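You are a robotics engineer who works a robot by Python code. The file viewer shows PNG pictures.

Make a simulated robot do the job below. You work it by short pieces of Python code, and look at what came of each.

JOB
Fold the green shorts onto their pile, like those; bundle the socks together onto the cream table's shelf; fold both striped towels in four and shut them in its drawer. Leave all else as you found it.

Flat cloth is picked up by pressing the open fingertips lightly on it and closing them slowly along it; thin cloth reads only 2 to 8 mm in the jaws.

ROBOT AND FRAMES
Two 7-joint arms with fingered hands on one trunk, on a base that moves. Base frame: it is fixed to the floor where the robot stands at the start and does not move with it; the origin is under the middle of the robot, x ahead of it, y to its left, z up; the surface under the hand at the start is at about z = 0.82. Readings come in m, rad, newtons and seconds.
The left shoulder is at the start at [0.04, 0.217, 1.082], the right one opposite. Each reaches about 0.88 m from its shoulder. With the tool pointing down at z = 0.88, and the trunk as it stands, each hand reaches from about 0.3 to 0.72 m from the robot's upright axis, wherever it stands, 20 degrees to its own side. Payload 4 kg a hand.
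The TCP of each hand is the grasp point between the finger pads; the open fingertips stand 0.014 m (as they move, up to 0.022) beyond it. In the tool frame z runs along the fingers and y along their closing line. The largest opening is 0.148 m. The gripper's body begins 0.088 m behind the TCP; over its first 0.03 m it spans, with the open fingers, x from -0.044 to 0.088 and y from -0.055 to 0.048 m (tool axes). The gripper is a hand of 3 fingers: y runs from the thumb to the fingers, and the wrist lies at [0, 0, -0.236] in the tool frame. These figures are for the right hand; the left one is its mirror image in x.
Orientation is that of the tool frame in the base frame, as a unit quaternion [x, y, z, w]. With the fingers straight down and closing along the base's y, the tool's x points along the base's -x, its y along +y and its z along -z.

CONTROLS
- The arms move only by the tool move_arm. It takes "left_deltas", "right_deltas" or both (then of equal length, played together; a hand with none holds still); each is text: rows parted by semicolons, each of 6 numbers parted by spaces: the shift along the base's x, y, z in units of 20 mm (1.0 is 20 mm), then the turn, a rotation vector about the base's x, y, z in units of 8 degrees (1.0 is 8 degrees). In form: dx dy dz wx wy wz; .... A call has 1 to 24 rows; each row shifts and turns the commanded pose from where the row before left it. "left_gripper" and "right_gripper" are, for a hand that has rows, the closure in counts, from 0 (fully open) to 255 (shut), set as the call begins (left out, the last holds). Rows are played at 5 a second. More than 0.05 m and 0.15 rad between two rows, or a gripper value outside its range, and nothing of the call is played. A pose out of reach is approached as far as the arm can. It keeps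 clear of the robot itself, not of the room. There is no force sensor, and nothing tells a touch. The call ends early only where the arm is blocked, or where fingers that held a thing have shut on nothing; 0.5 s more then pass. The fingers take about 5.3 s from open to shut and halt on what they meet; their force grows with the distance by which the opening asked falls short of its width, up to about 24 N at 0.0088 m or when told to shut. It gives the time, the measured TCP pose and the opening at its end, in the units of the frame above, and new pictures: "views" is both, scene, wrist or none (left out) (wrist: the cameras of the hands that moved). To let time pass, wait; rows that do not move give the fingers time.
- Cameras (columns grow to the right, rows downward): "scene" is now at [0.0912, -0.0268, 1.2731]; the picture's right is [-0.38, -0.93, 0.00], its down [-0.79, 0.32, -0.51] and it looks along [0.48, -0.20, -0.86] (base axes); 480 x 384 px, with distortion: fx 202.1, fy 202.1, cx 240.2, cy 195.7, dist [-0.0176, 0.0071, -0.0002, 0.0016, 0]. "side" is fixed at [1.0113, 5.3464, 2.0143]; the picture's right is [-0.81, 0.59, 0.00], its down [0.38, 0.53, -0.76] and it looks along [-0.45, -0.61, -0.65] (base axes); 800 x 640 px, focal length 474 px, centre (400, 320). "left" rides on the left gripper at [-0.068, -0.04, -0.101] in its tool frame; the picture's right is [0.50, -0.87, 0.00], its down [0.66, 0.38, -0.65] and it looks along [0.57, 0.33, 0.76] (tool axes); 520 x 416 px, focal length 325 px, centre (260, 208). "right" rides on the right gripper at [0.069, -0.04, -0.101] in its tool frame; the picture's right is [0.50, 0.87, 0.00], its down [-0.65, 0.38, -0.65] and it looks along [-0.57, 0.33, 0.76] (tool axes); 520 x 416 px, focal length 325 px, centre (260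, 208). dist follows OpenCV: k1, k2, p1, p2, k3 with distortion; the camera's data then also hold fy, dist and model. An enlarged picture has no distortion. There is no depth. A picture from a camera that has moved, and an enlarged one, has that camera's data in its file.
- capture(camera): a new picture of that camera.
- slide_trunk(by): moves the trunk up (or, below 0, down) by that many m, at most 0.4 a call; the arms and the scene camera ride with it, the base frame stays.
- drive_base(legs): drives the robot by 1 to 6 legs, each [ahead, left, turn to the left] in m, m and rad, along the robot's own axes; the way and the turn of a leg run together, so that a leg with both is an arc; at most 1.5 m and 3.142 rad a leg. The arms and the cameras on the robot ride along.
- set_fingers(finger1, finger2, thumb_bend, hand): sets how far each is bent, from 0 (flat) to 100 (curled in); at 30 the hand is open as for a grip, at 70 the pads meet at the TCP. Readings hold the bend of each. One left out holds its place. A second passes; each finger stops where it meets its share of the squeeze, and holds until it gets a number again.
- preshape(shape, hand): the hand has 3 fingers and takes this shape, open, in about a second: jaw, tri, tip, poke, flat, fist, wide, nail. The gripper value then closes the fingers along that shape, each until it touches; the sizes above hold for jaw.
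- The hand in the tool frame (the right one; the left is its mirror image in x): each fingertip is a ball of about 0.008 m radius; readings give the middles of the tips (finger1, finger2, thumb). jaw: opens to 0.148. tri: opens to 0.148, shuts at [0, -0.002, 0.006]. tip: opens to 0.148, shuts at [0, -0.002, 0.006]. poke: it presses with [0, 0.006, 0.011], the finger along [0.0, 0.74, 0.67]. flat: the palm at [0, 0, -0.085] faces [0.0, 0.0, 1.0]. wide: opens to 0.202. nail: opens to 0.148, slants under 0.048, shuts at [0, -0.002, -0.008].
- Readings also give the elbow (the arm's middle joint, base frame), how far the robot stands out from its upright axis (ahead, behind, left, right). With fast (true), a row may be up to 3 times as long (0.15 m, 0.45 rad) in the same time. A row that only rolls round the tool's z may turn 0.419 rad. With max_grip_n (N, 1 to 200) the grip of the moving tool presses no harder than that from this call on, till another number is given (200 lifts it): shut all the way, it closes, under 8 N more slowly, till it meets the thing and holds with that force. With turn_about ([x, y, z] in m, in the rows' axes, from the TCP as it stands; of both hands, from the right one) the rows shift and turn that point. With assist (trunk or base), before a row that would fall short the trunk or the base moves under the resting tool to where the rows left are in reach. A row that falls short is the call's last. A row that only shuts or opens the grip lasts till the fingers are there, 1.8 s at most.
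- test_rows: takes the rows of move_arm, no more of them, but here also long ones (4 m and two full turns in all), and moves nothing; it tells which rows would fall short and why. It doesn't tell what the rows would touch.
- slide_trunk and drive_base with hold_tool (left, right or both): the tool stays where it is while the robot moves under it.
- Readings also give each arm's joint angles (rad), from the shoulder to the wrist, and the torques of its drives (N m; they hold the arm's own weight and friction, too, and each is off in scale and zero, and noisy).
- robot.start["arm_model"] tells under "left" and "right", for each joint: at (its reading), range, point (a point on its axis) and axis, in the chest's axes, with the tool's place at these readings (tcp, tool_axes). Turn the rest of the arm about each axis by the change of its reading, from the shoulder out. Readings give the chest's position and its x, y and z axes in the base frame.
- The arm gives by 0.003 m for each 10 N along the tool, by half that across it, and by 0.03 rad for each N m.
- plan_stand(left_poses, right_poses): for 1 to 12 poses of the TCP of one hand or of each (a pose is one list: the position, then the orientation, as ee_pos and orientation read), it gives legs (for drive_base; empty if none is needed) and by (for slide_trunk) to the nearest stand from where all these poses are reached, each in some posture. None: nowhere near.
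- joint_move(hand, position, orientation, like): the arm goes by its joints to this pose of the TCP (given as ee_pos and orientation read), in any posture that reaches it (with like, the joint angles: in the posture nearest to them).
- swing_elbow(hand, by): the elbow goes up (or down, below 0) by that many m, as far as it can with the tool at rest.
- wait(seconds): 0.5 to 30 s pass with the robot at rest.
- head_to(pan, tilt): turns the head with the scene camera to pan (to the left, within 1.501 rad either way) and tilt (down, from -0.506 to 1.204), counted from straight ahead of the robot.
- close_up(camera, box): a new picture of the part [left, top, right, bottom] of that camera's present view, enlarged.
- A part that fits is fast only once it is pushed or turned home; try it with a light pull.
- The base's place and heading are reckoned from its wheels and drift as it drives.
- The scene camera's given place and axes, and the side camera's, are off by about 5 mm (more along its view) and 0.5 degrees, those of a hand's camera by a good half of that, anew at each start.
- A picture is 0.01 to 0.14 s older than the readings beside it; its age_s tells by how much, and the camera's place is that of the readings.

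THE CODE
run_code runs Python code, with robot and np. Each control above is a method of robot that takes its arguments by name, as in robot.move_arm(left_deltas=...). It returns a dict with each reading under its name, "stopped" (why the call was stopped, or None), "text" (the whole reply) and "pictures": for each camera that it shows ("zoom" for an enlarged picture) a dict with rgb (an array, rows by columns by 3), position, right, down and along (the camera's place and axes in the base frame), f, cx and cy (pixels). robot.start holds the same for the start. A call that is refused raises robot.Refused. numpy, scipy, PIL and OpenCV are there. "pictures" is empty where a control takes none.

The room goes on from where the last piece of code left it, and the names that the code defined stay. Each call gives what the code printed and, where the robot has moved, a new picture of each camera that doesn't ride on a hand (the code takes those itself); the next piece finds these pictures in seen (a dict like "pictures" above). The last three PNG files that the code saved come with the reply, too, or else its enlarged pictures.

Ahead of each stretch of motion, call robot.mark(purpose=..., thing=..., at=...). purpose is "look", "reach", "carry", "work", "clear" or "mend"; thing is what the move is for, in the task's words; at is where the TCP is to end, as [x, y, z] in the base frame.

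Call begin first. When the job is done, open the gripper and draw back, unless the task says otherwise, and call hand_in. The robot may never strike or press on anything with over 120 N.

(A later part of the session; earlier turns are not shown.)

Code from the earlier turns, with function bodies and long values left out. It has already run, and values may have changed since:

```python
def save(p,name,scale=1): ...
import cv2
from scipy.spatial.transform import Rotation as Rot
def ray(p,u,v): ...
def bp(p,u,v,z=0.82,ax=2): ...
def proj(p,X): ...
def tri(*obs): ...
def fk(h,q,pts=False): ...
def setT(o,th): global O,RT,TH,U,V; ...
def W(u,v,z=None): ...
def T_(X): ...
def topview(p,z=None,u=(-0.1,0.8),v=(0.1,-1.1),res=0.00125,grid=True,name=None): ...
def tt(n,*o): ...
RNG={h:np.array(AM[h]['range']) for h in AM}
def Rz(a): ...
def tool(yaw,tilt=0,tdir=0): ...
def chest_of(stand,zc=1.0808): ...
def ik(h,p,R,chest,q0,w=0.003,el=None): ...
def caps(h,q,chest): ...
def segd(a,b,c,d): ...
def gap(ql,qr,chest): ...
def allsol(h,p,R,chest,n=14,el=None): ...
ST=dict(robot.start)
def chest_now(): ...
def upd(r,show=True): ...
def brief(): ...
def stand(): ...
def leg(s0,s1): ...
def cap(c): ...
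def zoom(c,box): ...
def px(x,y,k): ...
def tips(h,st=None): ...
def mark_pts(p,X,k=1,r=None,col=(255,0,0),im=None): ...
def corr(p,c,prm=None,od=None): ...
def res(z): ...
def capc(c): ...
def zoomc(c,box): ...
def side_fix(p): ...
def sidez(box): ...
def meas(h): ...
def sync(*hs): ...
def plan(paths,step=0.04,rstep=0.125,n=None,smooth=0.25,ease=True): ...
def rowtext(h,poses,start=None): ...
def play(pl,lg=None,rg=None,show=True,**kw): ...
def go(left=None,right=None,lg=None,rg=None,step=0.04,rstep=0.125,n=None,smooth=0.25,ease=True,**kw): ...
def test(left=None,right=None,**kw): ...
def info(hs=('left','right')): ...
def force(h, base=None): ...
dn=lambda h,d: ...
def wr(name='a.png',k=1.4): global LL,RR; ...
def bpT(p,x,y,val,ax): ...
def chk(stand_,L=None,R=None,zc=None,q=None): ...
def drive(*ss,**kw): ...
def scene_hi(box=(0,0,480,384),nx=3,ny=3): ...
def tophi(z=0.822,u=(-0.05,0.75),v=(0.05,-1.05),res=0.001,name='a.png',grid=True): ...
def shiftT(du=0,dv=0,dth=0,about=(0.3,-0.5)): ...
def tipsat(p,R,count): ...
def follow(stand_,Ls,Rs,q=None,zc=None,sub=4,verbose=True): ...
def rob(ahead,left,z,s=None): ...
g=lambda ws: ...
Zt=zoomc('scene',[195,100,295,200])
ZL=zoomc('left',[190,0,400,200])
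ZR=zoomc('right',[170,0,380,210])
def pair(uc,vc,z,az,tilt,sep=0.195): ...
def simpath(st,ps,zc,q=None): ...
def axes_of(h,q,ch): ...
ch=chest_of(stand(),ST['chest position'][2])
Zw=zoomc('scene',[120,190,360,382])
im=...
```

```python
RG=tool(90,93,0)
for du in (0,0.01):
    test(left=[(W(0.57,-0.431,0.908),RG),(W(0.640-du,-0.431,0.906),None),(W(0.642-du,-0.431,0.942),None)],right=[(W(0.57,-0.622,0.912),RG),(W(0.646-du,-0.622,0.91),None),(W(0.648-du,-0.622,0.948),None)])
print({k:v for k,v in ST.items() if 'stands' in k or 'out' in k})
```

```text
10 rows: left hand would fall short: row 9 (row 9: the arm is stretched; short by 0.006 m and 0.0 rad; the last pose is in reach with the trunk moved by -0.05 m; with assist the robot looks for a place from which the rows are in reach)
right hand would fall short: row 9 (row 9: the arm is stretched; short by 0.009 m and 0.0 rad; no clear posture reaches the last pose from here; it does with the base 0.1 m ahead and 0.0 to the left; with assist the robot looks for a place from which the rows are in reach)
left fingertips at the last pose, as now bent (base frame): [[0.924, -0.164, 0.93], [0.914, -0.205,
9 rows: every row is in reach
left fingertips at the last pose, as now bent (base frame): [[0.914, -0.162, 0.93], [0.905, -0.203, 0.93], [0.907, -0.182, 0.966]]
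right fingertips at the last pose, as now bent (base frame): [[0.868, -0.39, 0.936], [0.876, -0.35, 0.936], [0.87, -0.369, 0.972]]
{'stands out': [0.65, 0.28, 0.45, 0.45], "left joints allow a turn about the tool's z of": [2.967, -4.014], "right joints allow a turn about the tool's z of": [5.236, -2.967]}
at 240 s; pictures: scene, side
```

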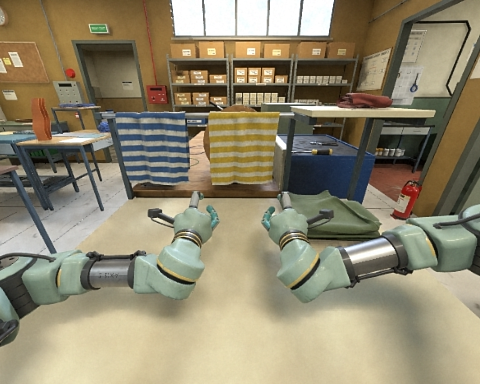

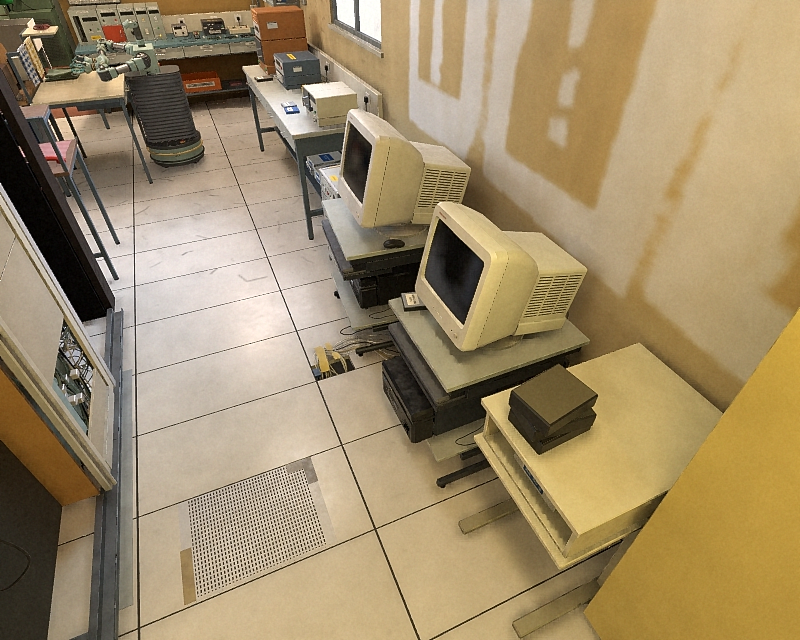

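```python
robot.mark(purpose='reach',thing='yellow striped towel',at=W(0.643,-0.431,0.942).tolist())
for h in ('left','right'):
    upd(robot.preshape(shape='wide',hand=h),show=False)
    upd(robot.set_fingers(finger1=67,finger2=67,hand=h),show=False)
go(left=[(W(0.585,-0.431,0.958),RG)],right=[(W(0.585,-0.622,0.962),RG)])
info()
print({k:T_(v).round(3) for k,v in ST.items() if 'elbow' in k})
upd(robot.slide_trunk(by=-0.05)); sync()
print({k:T_(v).round(3) for k,v in ST.items() if 'elbow' in k}); info()
wr('w.png')
Zd=sidez([8,20,130,125]); save(Zd,'zd.png',1.4)
```

```text
left err mm [ 0.7  0.3 -0.1] deg 0.3 rows 7
right err mm [ 0.4  0.7 -0.6] deg 0.3 rows 7
L T [ 0.5857 -0.4307  0.9579] z [1.   0.   0.05] y [ 0.05  0.   -1.  ] w 0.1034 bend [67.0, 67.0, 0.0] q [ 1.54  0.22 -1.69  1.05  0.11 -0.99 -1.09]
R T [ 0.5854 -0.6213  0.9614] z [1.   0.   0.05] y [ 0.05  0.   -1.  ] w 0.1034 bend [67.0, 67.0, 0.0] q [ 1.71  0.21 -2.09  1.07  0.23 -0.99 -0.78]
stand [-0.266 -0.514 -0.304] chest z 1.0007 t 246.7
left tips [[0.5923, -0.4186, 0.9508], [0.5925, -0.4425, 0.9516], [0.5675, -0.4308, 1.0666]] tq [28.28, 1.41, 5.4, -1.48, -0.67, -0.24, 0.01] loc [[-0.012, 0.0075, 0.0063], [0.0119, 0.0066, 0.0065], [-0.0003, -0.1095, -0.0128]]
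right tips [[0.5915, -0.6332, 0.9547], [0.5918, -0.6095, 0.9543], [0.5657, -0.6213, 1.0699]] tq [23.2, -1.01, 5.5, -3.24, -0.71, -0.71, 0.01] loc [[0.012, 0.0069, 0.0057], [-0.0117, 0.0075, 0.006], [-0.0004, -0.1093, -0.0144]]
{'left_elbow': array([ 0.136, -0.248,  0.985]), 'right_elbow': array([ 0.133, -0.783,  1.039])}
L T [ 0.5854 -0.4307  0.9084] z [1.   0.   0.05] y [ 0.05  0.   -1.  ] w 0.1034 bend [67.0, 67.0, 0.0] q [ 1.53  0.22 -1.69  1.04  0.1  -0.99 -1.09]
R T [ 0.5846 -0.6213  0.9119] z [1.   0.   0.05] y [ 0.05  0.   -1.  ] w 0.1034 bend [67.0, 67.0, 0.0] q [ 1.71  0.21 -2.09  1.07  0.22 -0.99 -0.77]
stand [-0.266 -0.514 -0.304] chest z 0.9525 t 248.0
{'left_elbow': array([ 0.136, -0.248,  0.936]), 'right_elbow': array([ 0.133, -0.783,  0.989])}
left tips [[0.592, -0.4187, 0.9013], [0.5922, -0.4426, 0.9021], [0.5672, -0.4309, 1.0171]] tq [26.93, 1.73, 5.51, -1.52, -0.86, -0.24, 0.13] loc [[-0.012, 0.0075, 0.0063], [0.0119, 0.0066, 0.0065], [-0.0003, -0.1095, -0.0128]]
right tips [[0.5907, -0.6333, 0.9052], [0.591, -0.6096, 0.9048], [0.5649, -0.6214, 1.0204]] tq [22.89, -0.39, 5.14, -3.25, -0.81, -0.8, 0.13] loc [[0.012, 0.0069, 0.0057], [-0.0117, 0.0075, 0.006], [-0.0004, -0.1093, -0.0144]]
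at 248 s; pictures: scene, side, w.png, zd.png
```

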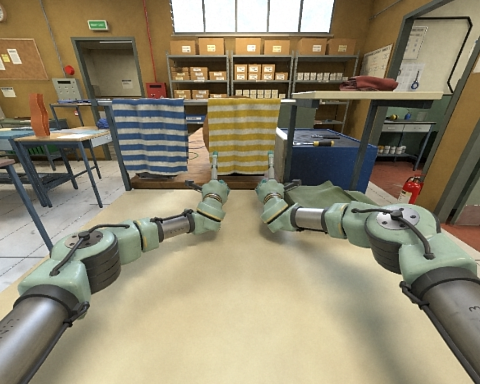

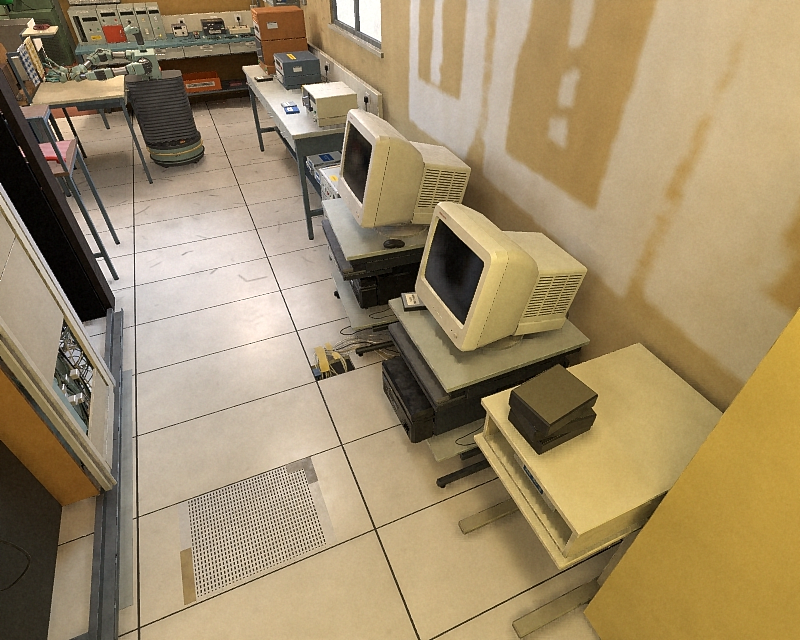

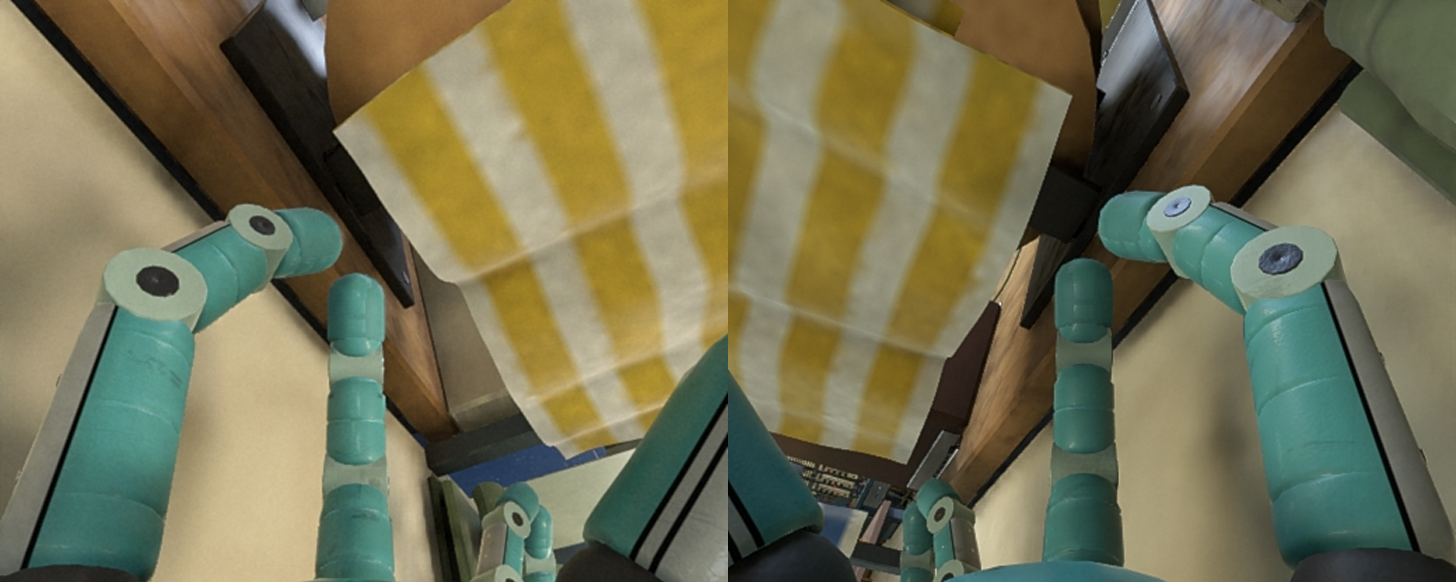

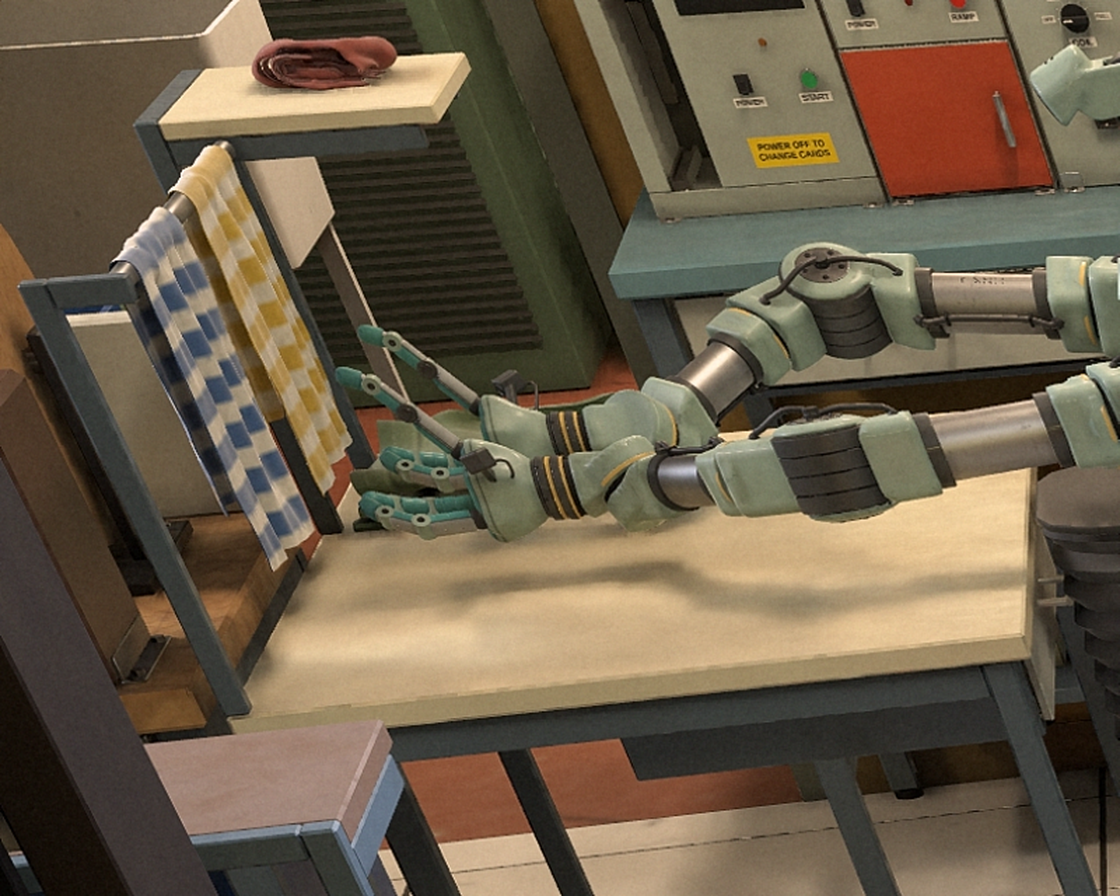

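```python
cL=tt('L',(LL,*px(333,131,1.4)),(RR,*px(180,464,1.4)),(ZL,*px(140,176,1.5)))
cR=tt('R',(RR,*px(343,95,1.4)),(LL,*px(567,459,1.4)),(ZR,*px(444,87,1.5)))
for x,y in [(375,190),(410,240),(440,280)]: print('L hem',bpT(LL,*px(x,y,1.4),T_(cL)[2],2).round(3))
for x,y in [(320,160),(290,245),(265,298),(222,358)]: print('R hem',bpT(RR,*px(x,y,1.4),T_(cR)[2]-0.002,2).round(3))
test(left=[(W(0.642,-0.431,0.908),None),(W(0.643,-0.431,0.945),None)],right=[(W(0.648,-0.622,0.912),None),(W(0.649,-0.622,0.95),None)]);
```

```text
L [ 0.6245 -0.4076  0.9173] [0.0002, 0.0004, 0.0005]
R [ 0.6289 -0.6494  0.9315] [0.0007, 0.0016, 0.0012]
L hem [ 0.631 -0.434  0.917]
L hem [ 0.637 -0.464  0.917]
L hem [ 0.648 -0.497  0.917]
R hem [ 0.621 -0.629  0.929]
R hem [ 0.582 -0.622  0.929]
R hem [ 0.573 -0.609  0.929]
R hem [ 0.592 -0.555  0.929]
4 rows: right hand would fall short: row 3 (row 3: the arm is stretched; short by 0.008 m and 0.0 rad; no clear posture reaches the last pose from here; it does with the base 0.1 m ahead and 0.0 to the left; with assist the robot looks for a place from which the rows are in reach)
left fingertips at the last pose, as now bent (base frame): [[0.922, -0.173, 0.937], [0.917, -0.197, 0.937], [0.895, -0.18, 1.052]]
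right fingertips at the last pose, as now bent (base frame): [[0.88, -0.385, 0.942], [0.886, -0.361, 0.943], [0.857, -0.367, 1.057]]
at 248 s; pictures: scene, side
```

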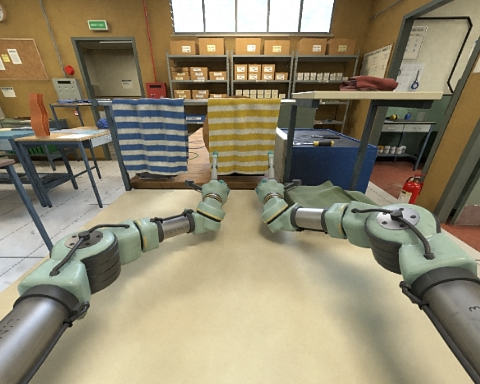

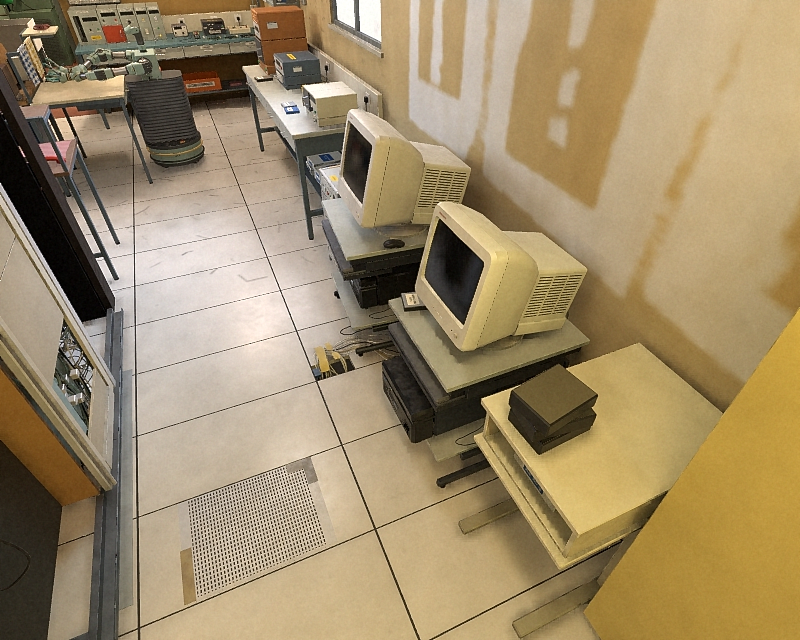

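```python
def curve_tri(pa,pts_a,pb,poly_b,rng=(0.55,0.70)):
    out=[]
    poly=np.array(poly_b,float); dense=np.vstack([np.linspace(poly[i],poly[i+1],50) for i in range(len(poly)-1)])
    for x,y in pts_a:
        best=None
        for u in np.arange(*rng,0.0005):
            X=W(*bpT(pa,x,y,u,0)); d=np.min(np.linalg.norm(dense-proj(pb,X[None])[0],axis=1))
            if best is None or d<best[0]: best=(d,T_(X))
        out.append(best[1]); print(best[1].round(3),round(best[0],1))
    return out
curve_tri(Zt,[px(x,y,2.2) for x,y in [(757,691),(730,697),(700,705),(670,710),(640,711)]],RR,[px(x,y,1.4) for x,y in [(343,95),(320,170),(290,245),(265,298),(222,358)]]);
print()
curve_tri(Zt,[px(x,y,2.2) for x,y in [(254,718),(300,716),(350,713)]],LL,[px(x,y,1.4) for x,y in [(333,131),(375,190),(410,240),(440,280)]]);
for u in (0.64,0.642,0.644): 
    r=test(right=[(W(u,-0.624,0.912),None),(W(u,-0.624,0.952),None)])
```

```text
[ 0.628 -0.645  0.931] 0.3
[ 0.626 -0.632  0.929] 0.3
[ 0.62  -0.618  0.927] 0.3
[ 0.618 -0.603  0.926] 0.3
[ 0.619 -0.589  0.924] 0.3

[ 0.619 -0.405  0.92 ] 6.3
[ 0.631 -0.425  0.917] 0.2
[ 0.633 -0.449  0.918] 0.2
4 rows: every row is in reach
right fingertips at the last pose, as now bent (base frame): [[0.871, -0.384, 0.944], [0.876, -0.361, 0.945], [0.848, -0.367, 1.059]]
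4 rows: every row is in reach
right fingertips at the last pose, as now bent (base frame): [[0.873, -0.385, 0.944], [0.878, -0.361, 0.944], [0.85, -0.367, 1.059]]
4 rows: every row is in reach
right fingertips at the last pose, as now bent (base frame): [[0.875, -0.385, 0.944], [0.88, -0.362, 0.944], [0.852, -0.368, 1.059]]
at 248 s; pictures: scene, side
```

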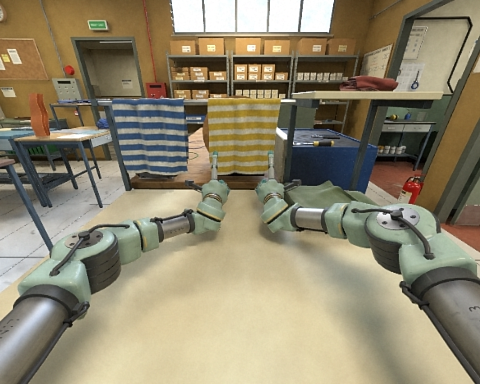

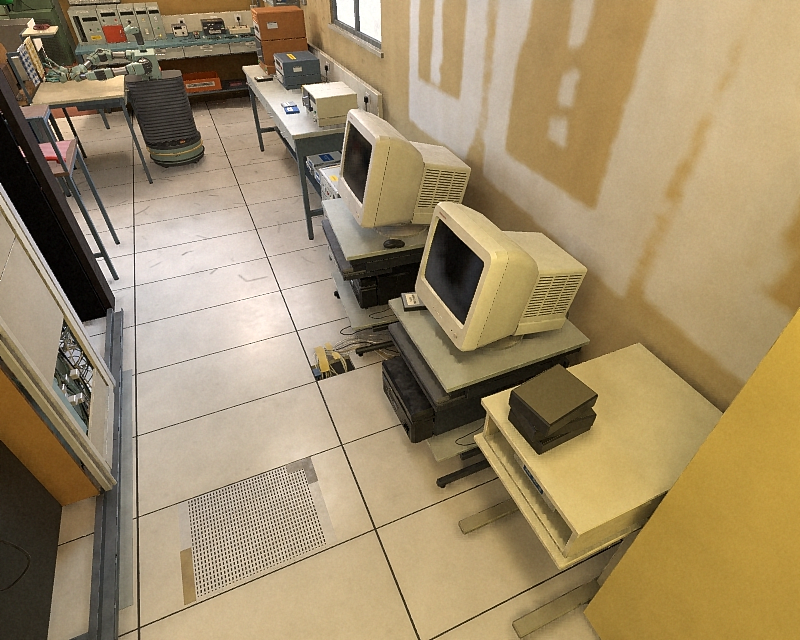

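```python
go(left=[(W(0.644,-0.431,0.906),None),(W(0.644,-0.431,0.946),None)],right=[(W(0.638,-0.625,0.915),None),(W(0.638,-0.625,0.957),None)],step=0.022,smooth=0.12)
info(); wr('w.png')
Zd=sidez([20,35,80,95]); save(Zd,'zd.png',1.4)
```

```text
left err mm [  0.3  -2.  -32.2] deg 0.2 rows 6
right err mm [  2.5  -0.  -30.9] deg 0.0 rows 6
L T [ 0.6443 -0.433   0.9138] z [ 1.   -0.    0.05] y [ 0.05  0.   -1.  ] w 0.103 bend [67.0, 67.0, 0.0] q [ 1.51 -0.16 -1.76  0.1  -0.2  -0.34 -1.03]
R T [ 0.6405 -0.625   0.9261] z [1.   0.   0.05] y [ 0.05  0.   -1.  ] w 0.1034 bend [67.0, 67.0, 0.0] q [ 1.64  0.01 -2.14  0.52  0.16 -0.57 -0.87]
stand [-0.266 -0.514 -0.304] chest z 0.9494 t 249.5
left tips [[0.651, -0.421, 0.9066], [0.6511, -0.4449, 0.9075], [0.6262, -0.4329, 1.0225]] tq [28.62, 1.5, -0.39, -2.33, -0.3, -0.42, -0.07] loc [[-0.012, 0.0075, 0.0063], [0.0119, 0.0066, 0.0065], [-0.0003, -0.1095, -0.0128]]
right tips [[0.6466, -0.637, 0.9194], [0.6469, -0.6133, 0.919], [0.6208, -0.6251, 1.0346]] tq [24.55, -1.32, 3.1, -4.13, -0.5, -0.73, 0.05] loc [[0.012, 0.0069, 0.0057], [-0.0117, 0.0075, 0.006], [-0.0004, -0.1093, -0.0144]]
at 250 s; pictures: scene, side, w.png, zd.png
```

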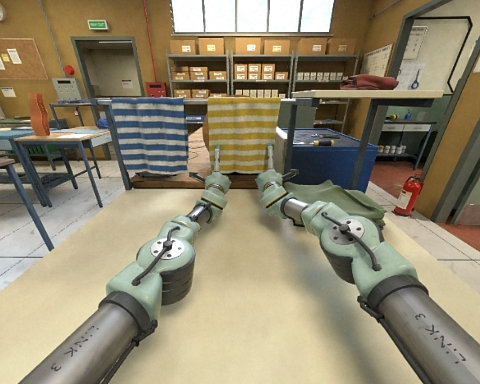

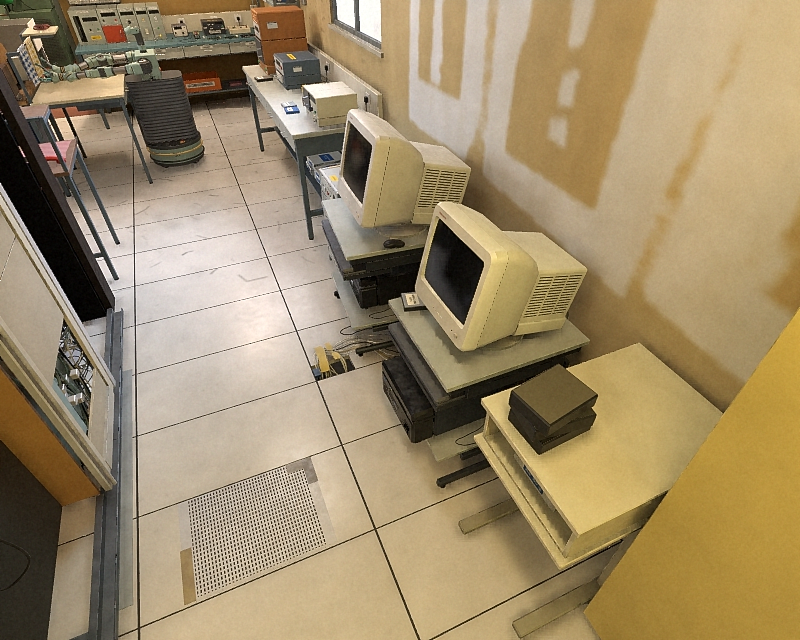

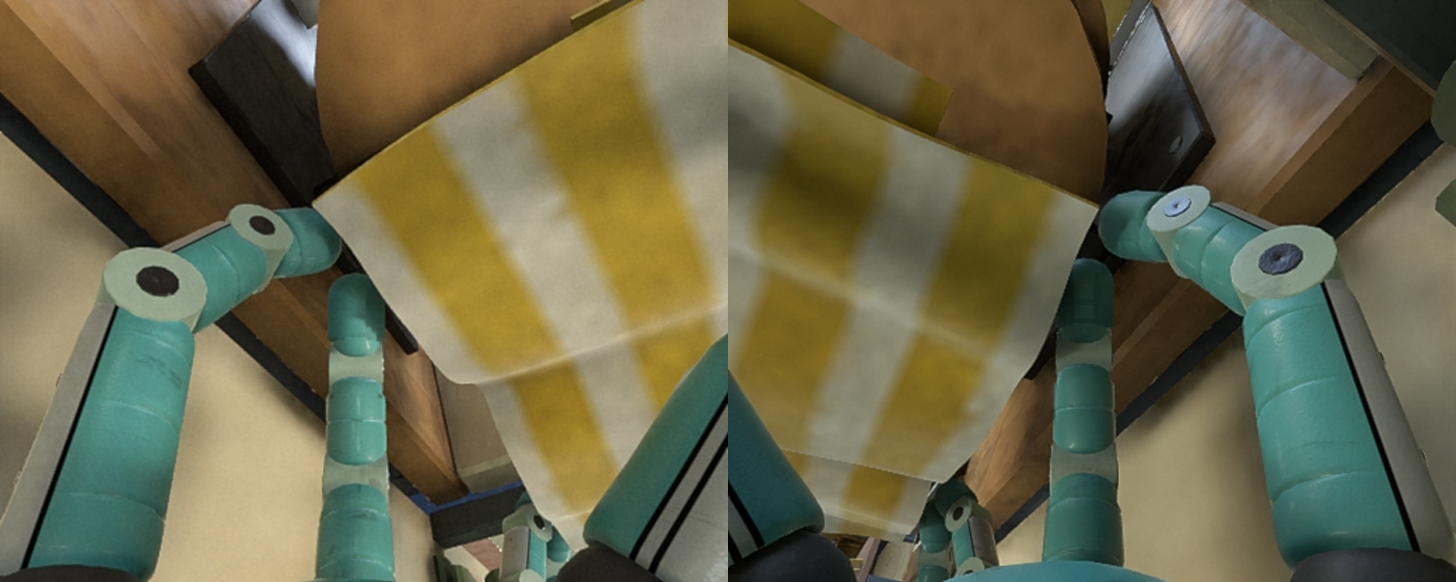

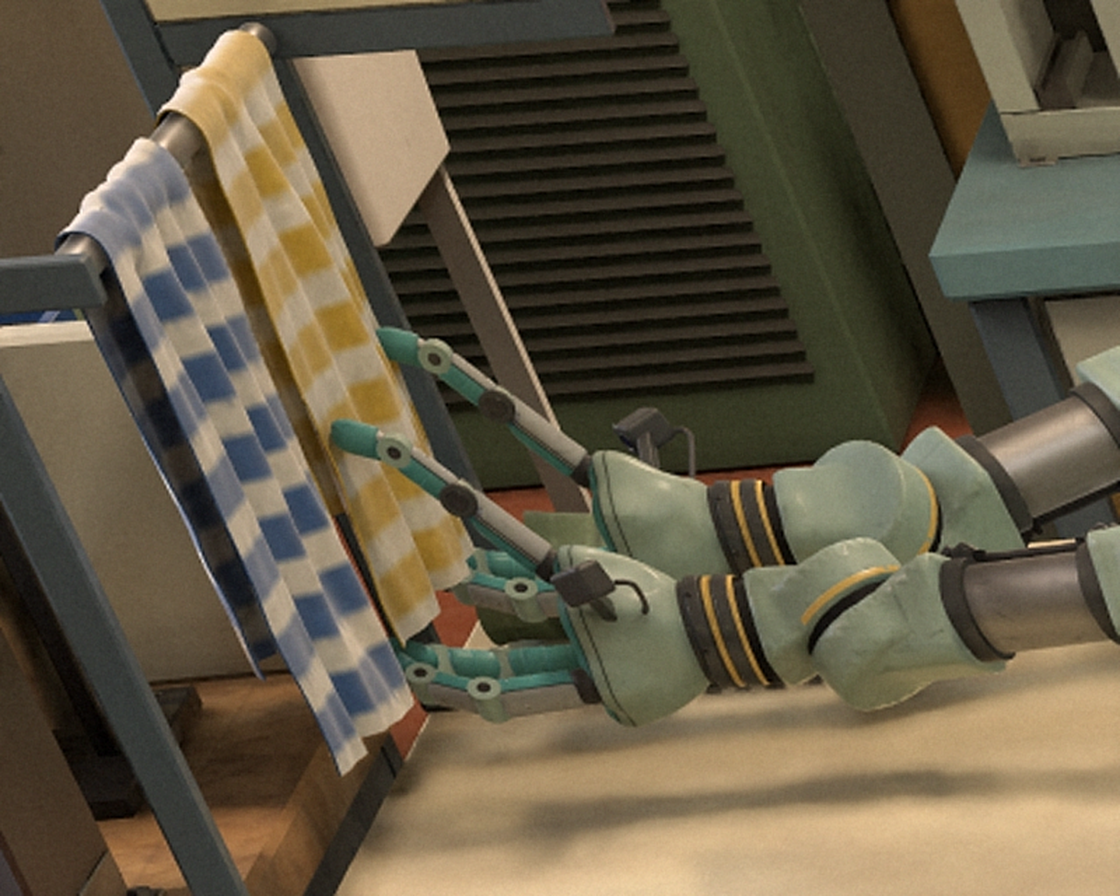

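```python
sync()
go(left=[(W(0.641,-0.432,0.946),None)],right=[(W(0.638,-0.625,0.957),None)],step=0.015)
info(); wr('w.png')
Zd=sidez([20,35,80,95]); save(Zd,'zd.png',1.4)
```

```text
left err mm [-1.1  1.5  0.5] deg 0.2 rows 4
right err mm [-2.9  0.5  0.2] deg 0.2 rows 4
L T [ 0.6399 -0.4305  0.9465] z [1.   0.   0.05] y [ 0.05  0.   -1.  ] w 0.103 bend [67.0, 67.0, 0.0] q [ 1.57  0.01 -1.68  0.49  0.04 -0.57 -1.23]
R T [ 0.6351 -0.6245  0.9572] z [1.   0.   0.05] y [ 0.05  0.01 -1.  ] w 0.1034 bend [67.0, 67.0, 0.0] q [ 1.71  0.05 -2.12  0.62  0.24 -0.61 -0.93]
stand [-0.266 -0.514 -0.304] chest z 0.9506 t 252.7
left tips [[0.6465, -0.4185, 0.9394], [0.6467, -0.4424, 0.9402], [0.6218, -0.4307, 1.0552]] tq [28.84, 1.37, 1.94, -1.67, -0.46, -0.32, 0.08] loc [[-0.012, 0.0075, 0.0063], [0.0119, 0.0066, 0.0065], [-0.0003, -0.1095, -0.0128]]
right tips [[0.6411, -0.6365, 0.9505], [0.6414, -0.6128, 0.9501], [0.6156, -0.6248, 1.0657]] tq [25.15, -0.51, 3.88, -3.96, -0.53, -0.73, 0.08] loc [[0.012, 0.0069, 0.0057], [-0.0117, 0.0075, 0.006], [-0.0004, -0.1093, -0.0144]]
at 253 s; pictures: scene, side, w.png, zd.png
```

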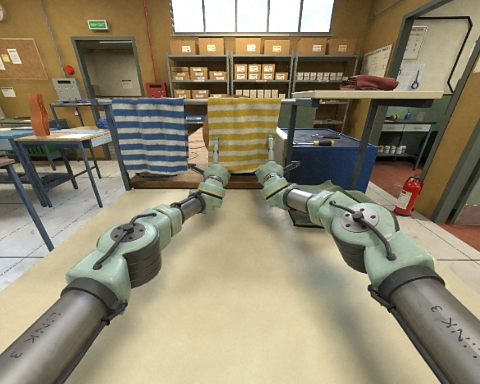

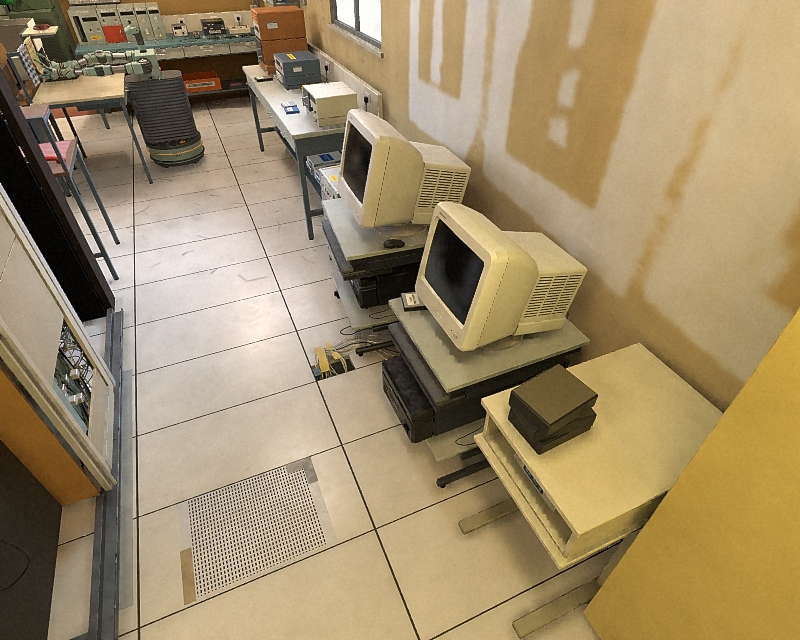

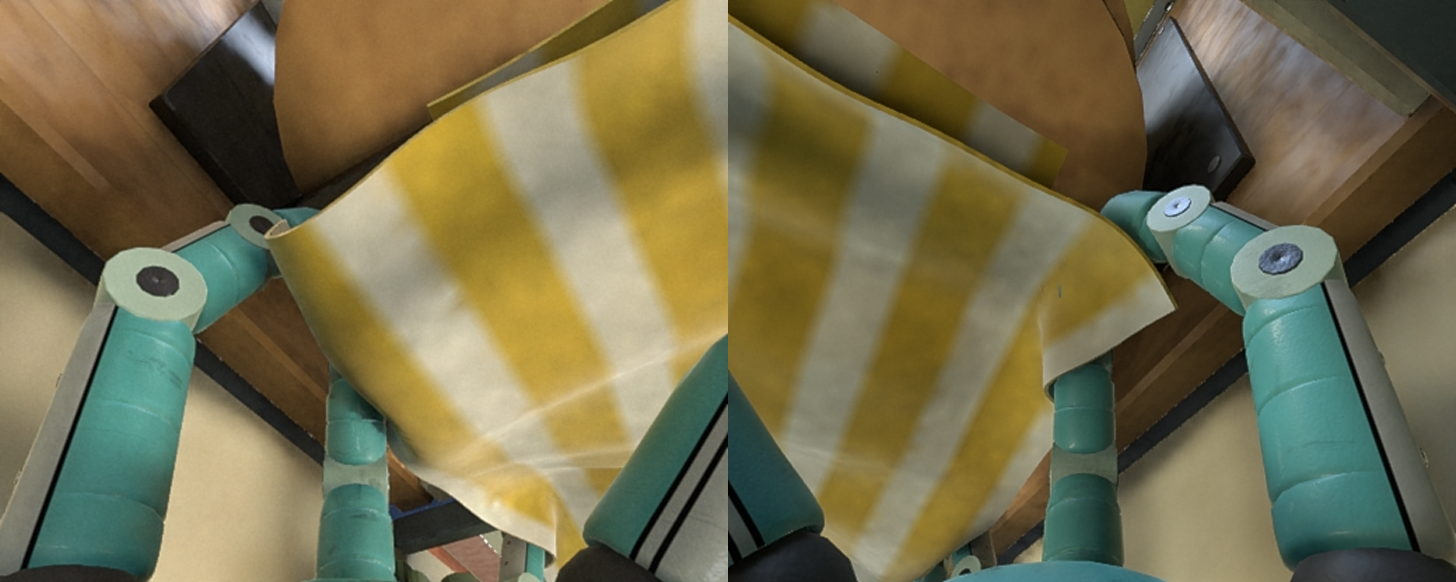

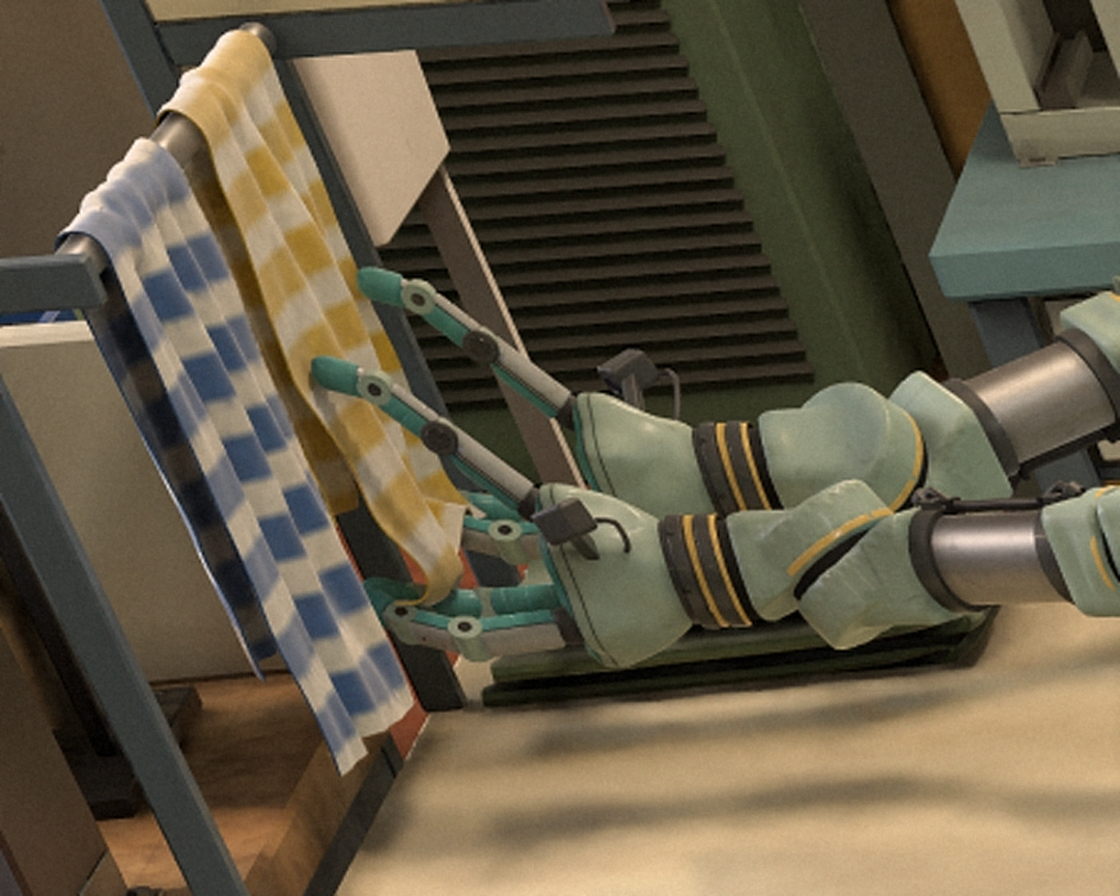

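```python
Z1=zoomc('left',[140,110,340,310]); Z2=sidez([32,62,56,82]); Z3=zoomc('scene',[190,140,290,200])
save(np.hstack([cv2.resize(Z1['rgb'],(780,624),interpolation=cv2.INTER_CUBIC),cv2.resize(Z2['rgb'],(780,624),interpolation=cv2.INTER_CUBIC)]),'a.png'); save(Z3,'b.png',2)
```

```text
at 253 s; pictures: a.png, b.png
```

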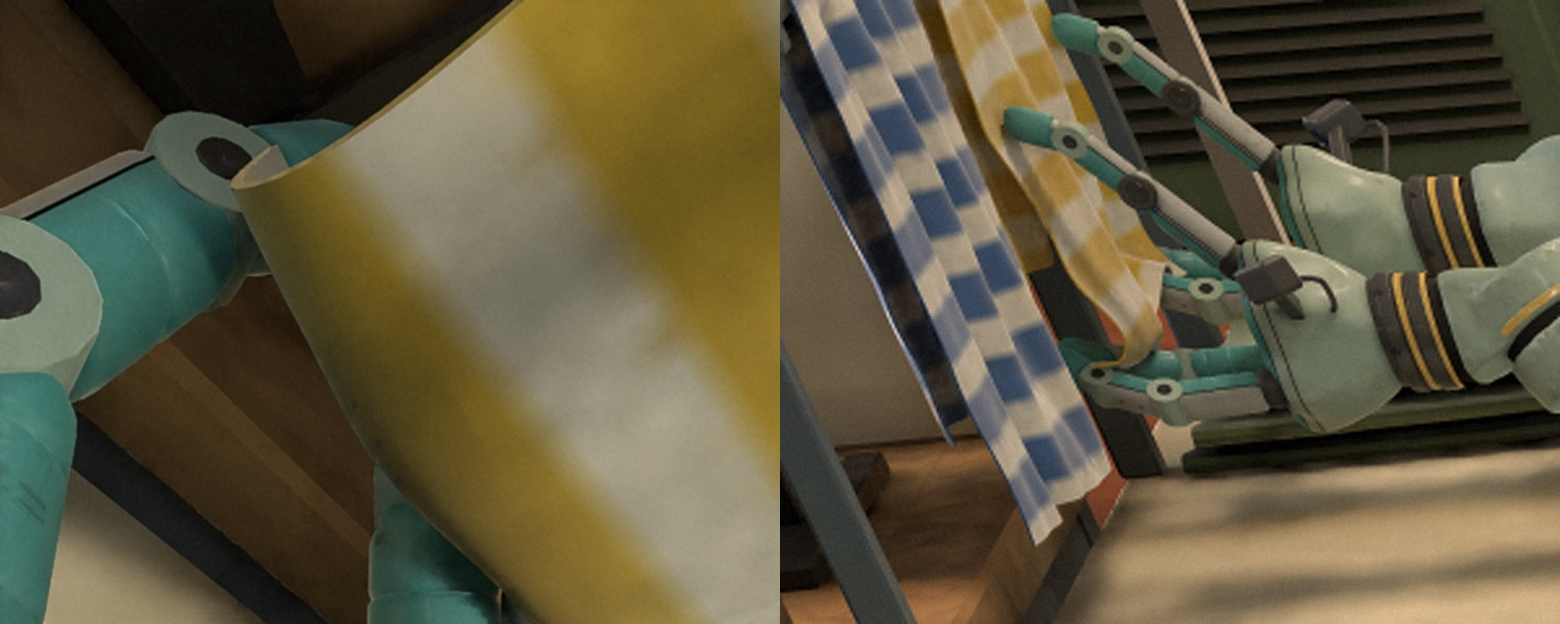

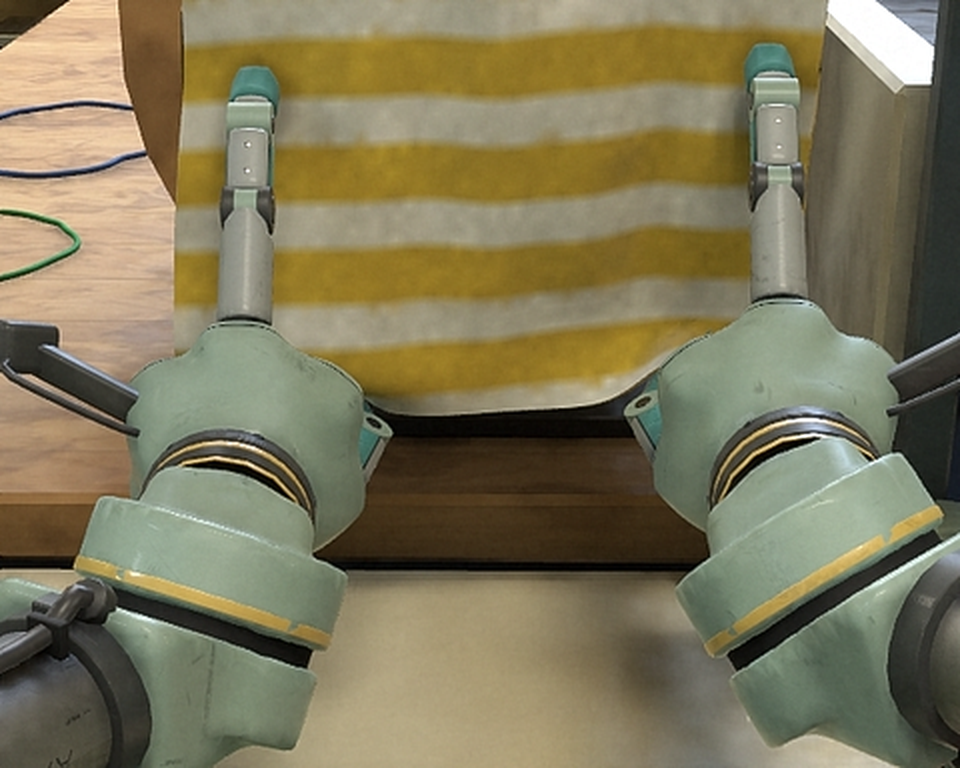

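```python
upd(robot.set_fingers(thumb_bend=40,hand='right'),show=False); print(ST['right_finger bends'] if 'right_finger bends' in ST else '')
upd(robot.set_fingers(finger1=70,finger2=70,thumb_bend=72,hand='right'))
info(('right',)); wr('w.png')
Z2=sidez([32,62,56,82]); save(Z2,'b.png',1)
```

```text
L T [ 0.6398 -0.4306  0.9465] z [1.   0.   0.05] y [ 0.05  0.   -1.  ] w 0.1034 bend [67.0, 67.0, 0.0] q [ 1.57  0.   -1.68  0.49  0.04 -0.57 -1.23]
R T [ 0.6351 -0.6247  0.9576] z [ 1.   -0.    0.05] y [ 0.05  0.01 -1.  ] w 0.0143 bend [69.0, 69.0, 64.0] q [ 1.71  0.05 -2.12  0.62  0.24 -0.61 -0.93]
stand [-0.266 -0.514 -0.304] chest z 0.9506 t 255.5
right tips [[0.6414, -0.6324, 0.954], [0.6429, -0.6176, 0.9541], [0.6431, -0.6239, 0.9823]] tq [24.46, -1.1, 3.43, -4.29, -0.55, -0.58, 0.03] loc [[0.0077, 0.0039, 0.0061], [-0.0071, 0.0039, 0.0076], [-0.001, -0.0243, 0.0092]]
at 257 s; pictures: scene, side, w.png, b.png
```

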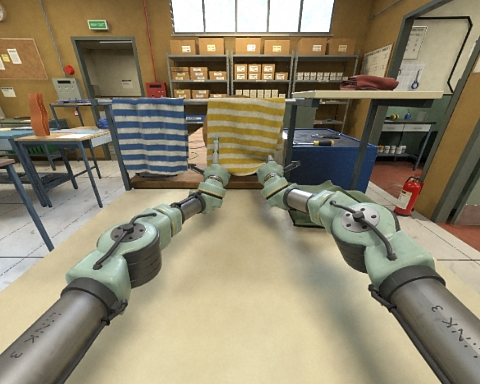

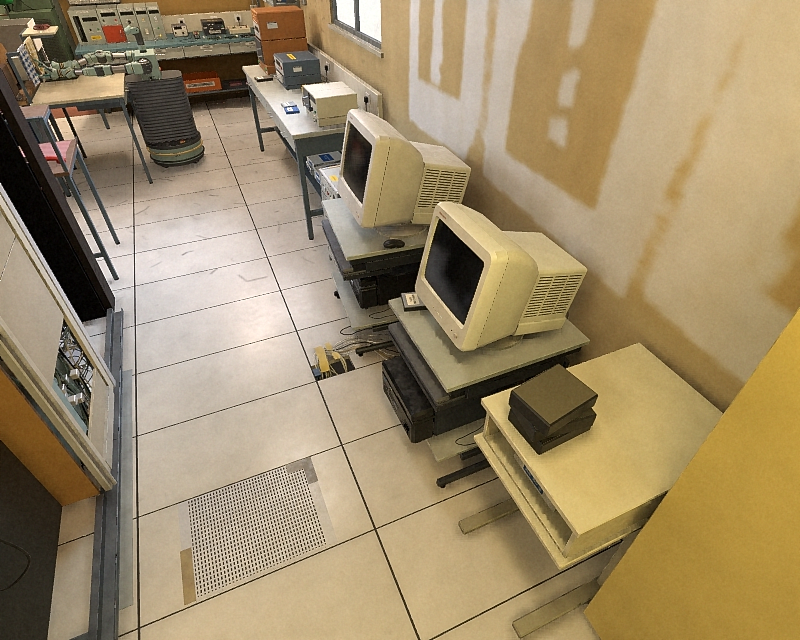

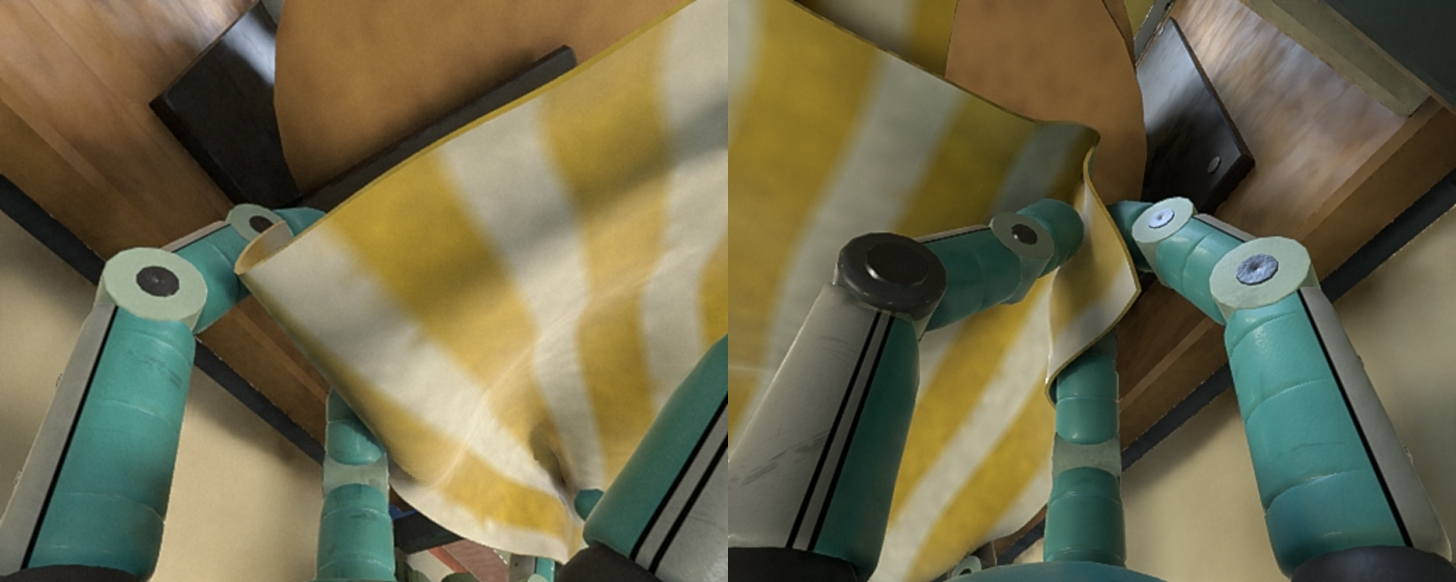

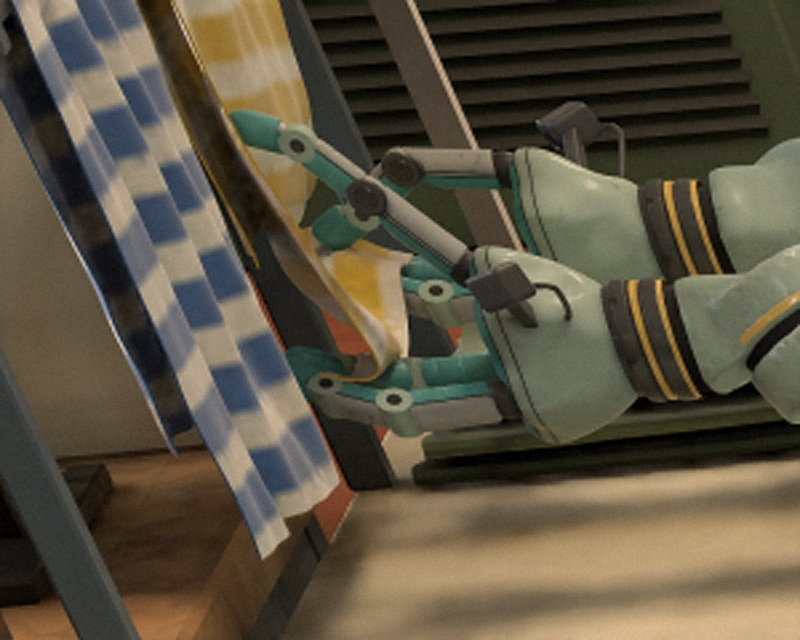

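```python
robot.mark(purpose='mend',thing='yellow striped towel',at=W(0.640,-0.432,0.91).tolist())
go(left=[(W(0.640,-0.432,0.910),tool(90,91,0))],right=[(None,None)],rg=255,step=0.015)
info(); wr('w.png')
Z2=sidez([32,62,56,82]); save(Z2,'b.png',1)
```

```text
left err mm [-1.5  1.4 -0.2] deg 0.3 rows 4
right err mm [-2.9  0.3  0.5] deg 0.0 rows 4
L T [ 0.6385 -0.4306  0.9098] z [1.   0.   0.02] y [ 0.02  0.   -1.  ] w 0.1034 bend [67.0, 67.0, 0.0] q [ 1.52  0.01 -1.67  0.49 -0.   -0.58 -1.19]
R T [ 0.6351 -0.6247  0.9575] z [1.   0.   0.05] y [ 0.05  0.   -1.  ] w 0.0 bend [69.0, 70.0, 70.0] q [ 1.71  0.05 -2.12  0.62  0.25 -0.61 -0.94]
stand [-0.266 -0.514 -0.304] chest z 0.9506 t 258.8
left tips [[0.6449, -0.4186, 0.9025], [0.6451, -0.4425, 0.9033], [0.6234, -0.4307, 1.019]] tq [28.48, 0.61, 2.54, -2.2, -0.34, -0.33, -0.08] loc [[-0.012, 0.0075, 0.0063], [0.0119, 0.0066, 0.0065], [-0.0003, -0.1095, -0.0128]]
right tips [[0.644, -0.631, 0.9541], [0.6422, -0.6214, 0.9543], [0.642, -0.6241, 0.968]] tq [24.5, -0.75, 3.51, -4.45, -0.6, -0.59, 0.04] loc [[0.0063, 0.0038, 0.0087], [-0.0033, 0.0036, 0.0069], [-0.0007, -0.0101, 0.0074]]
at 261 s; pictures: scene, side, w.png, b.png
```

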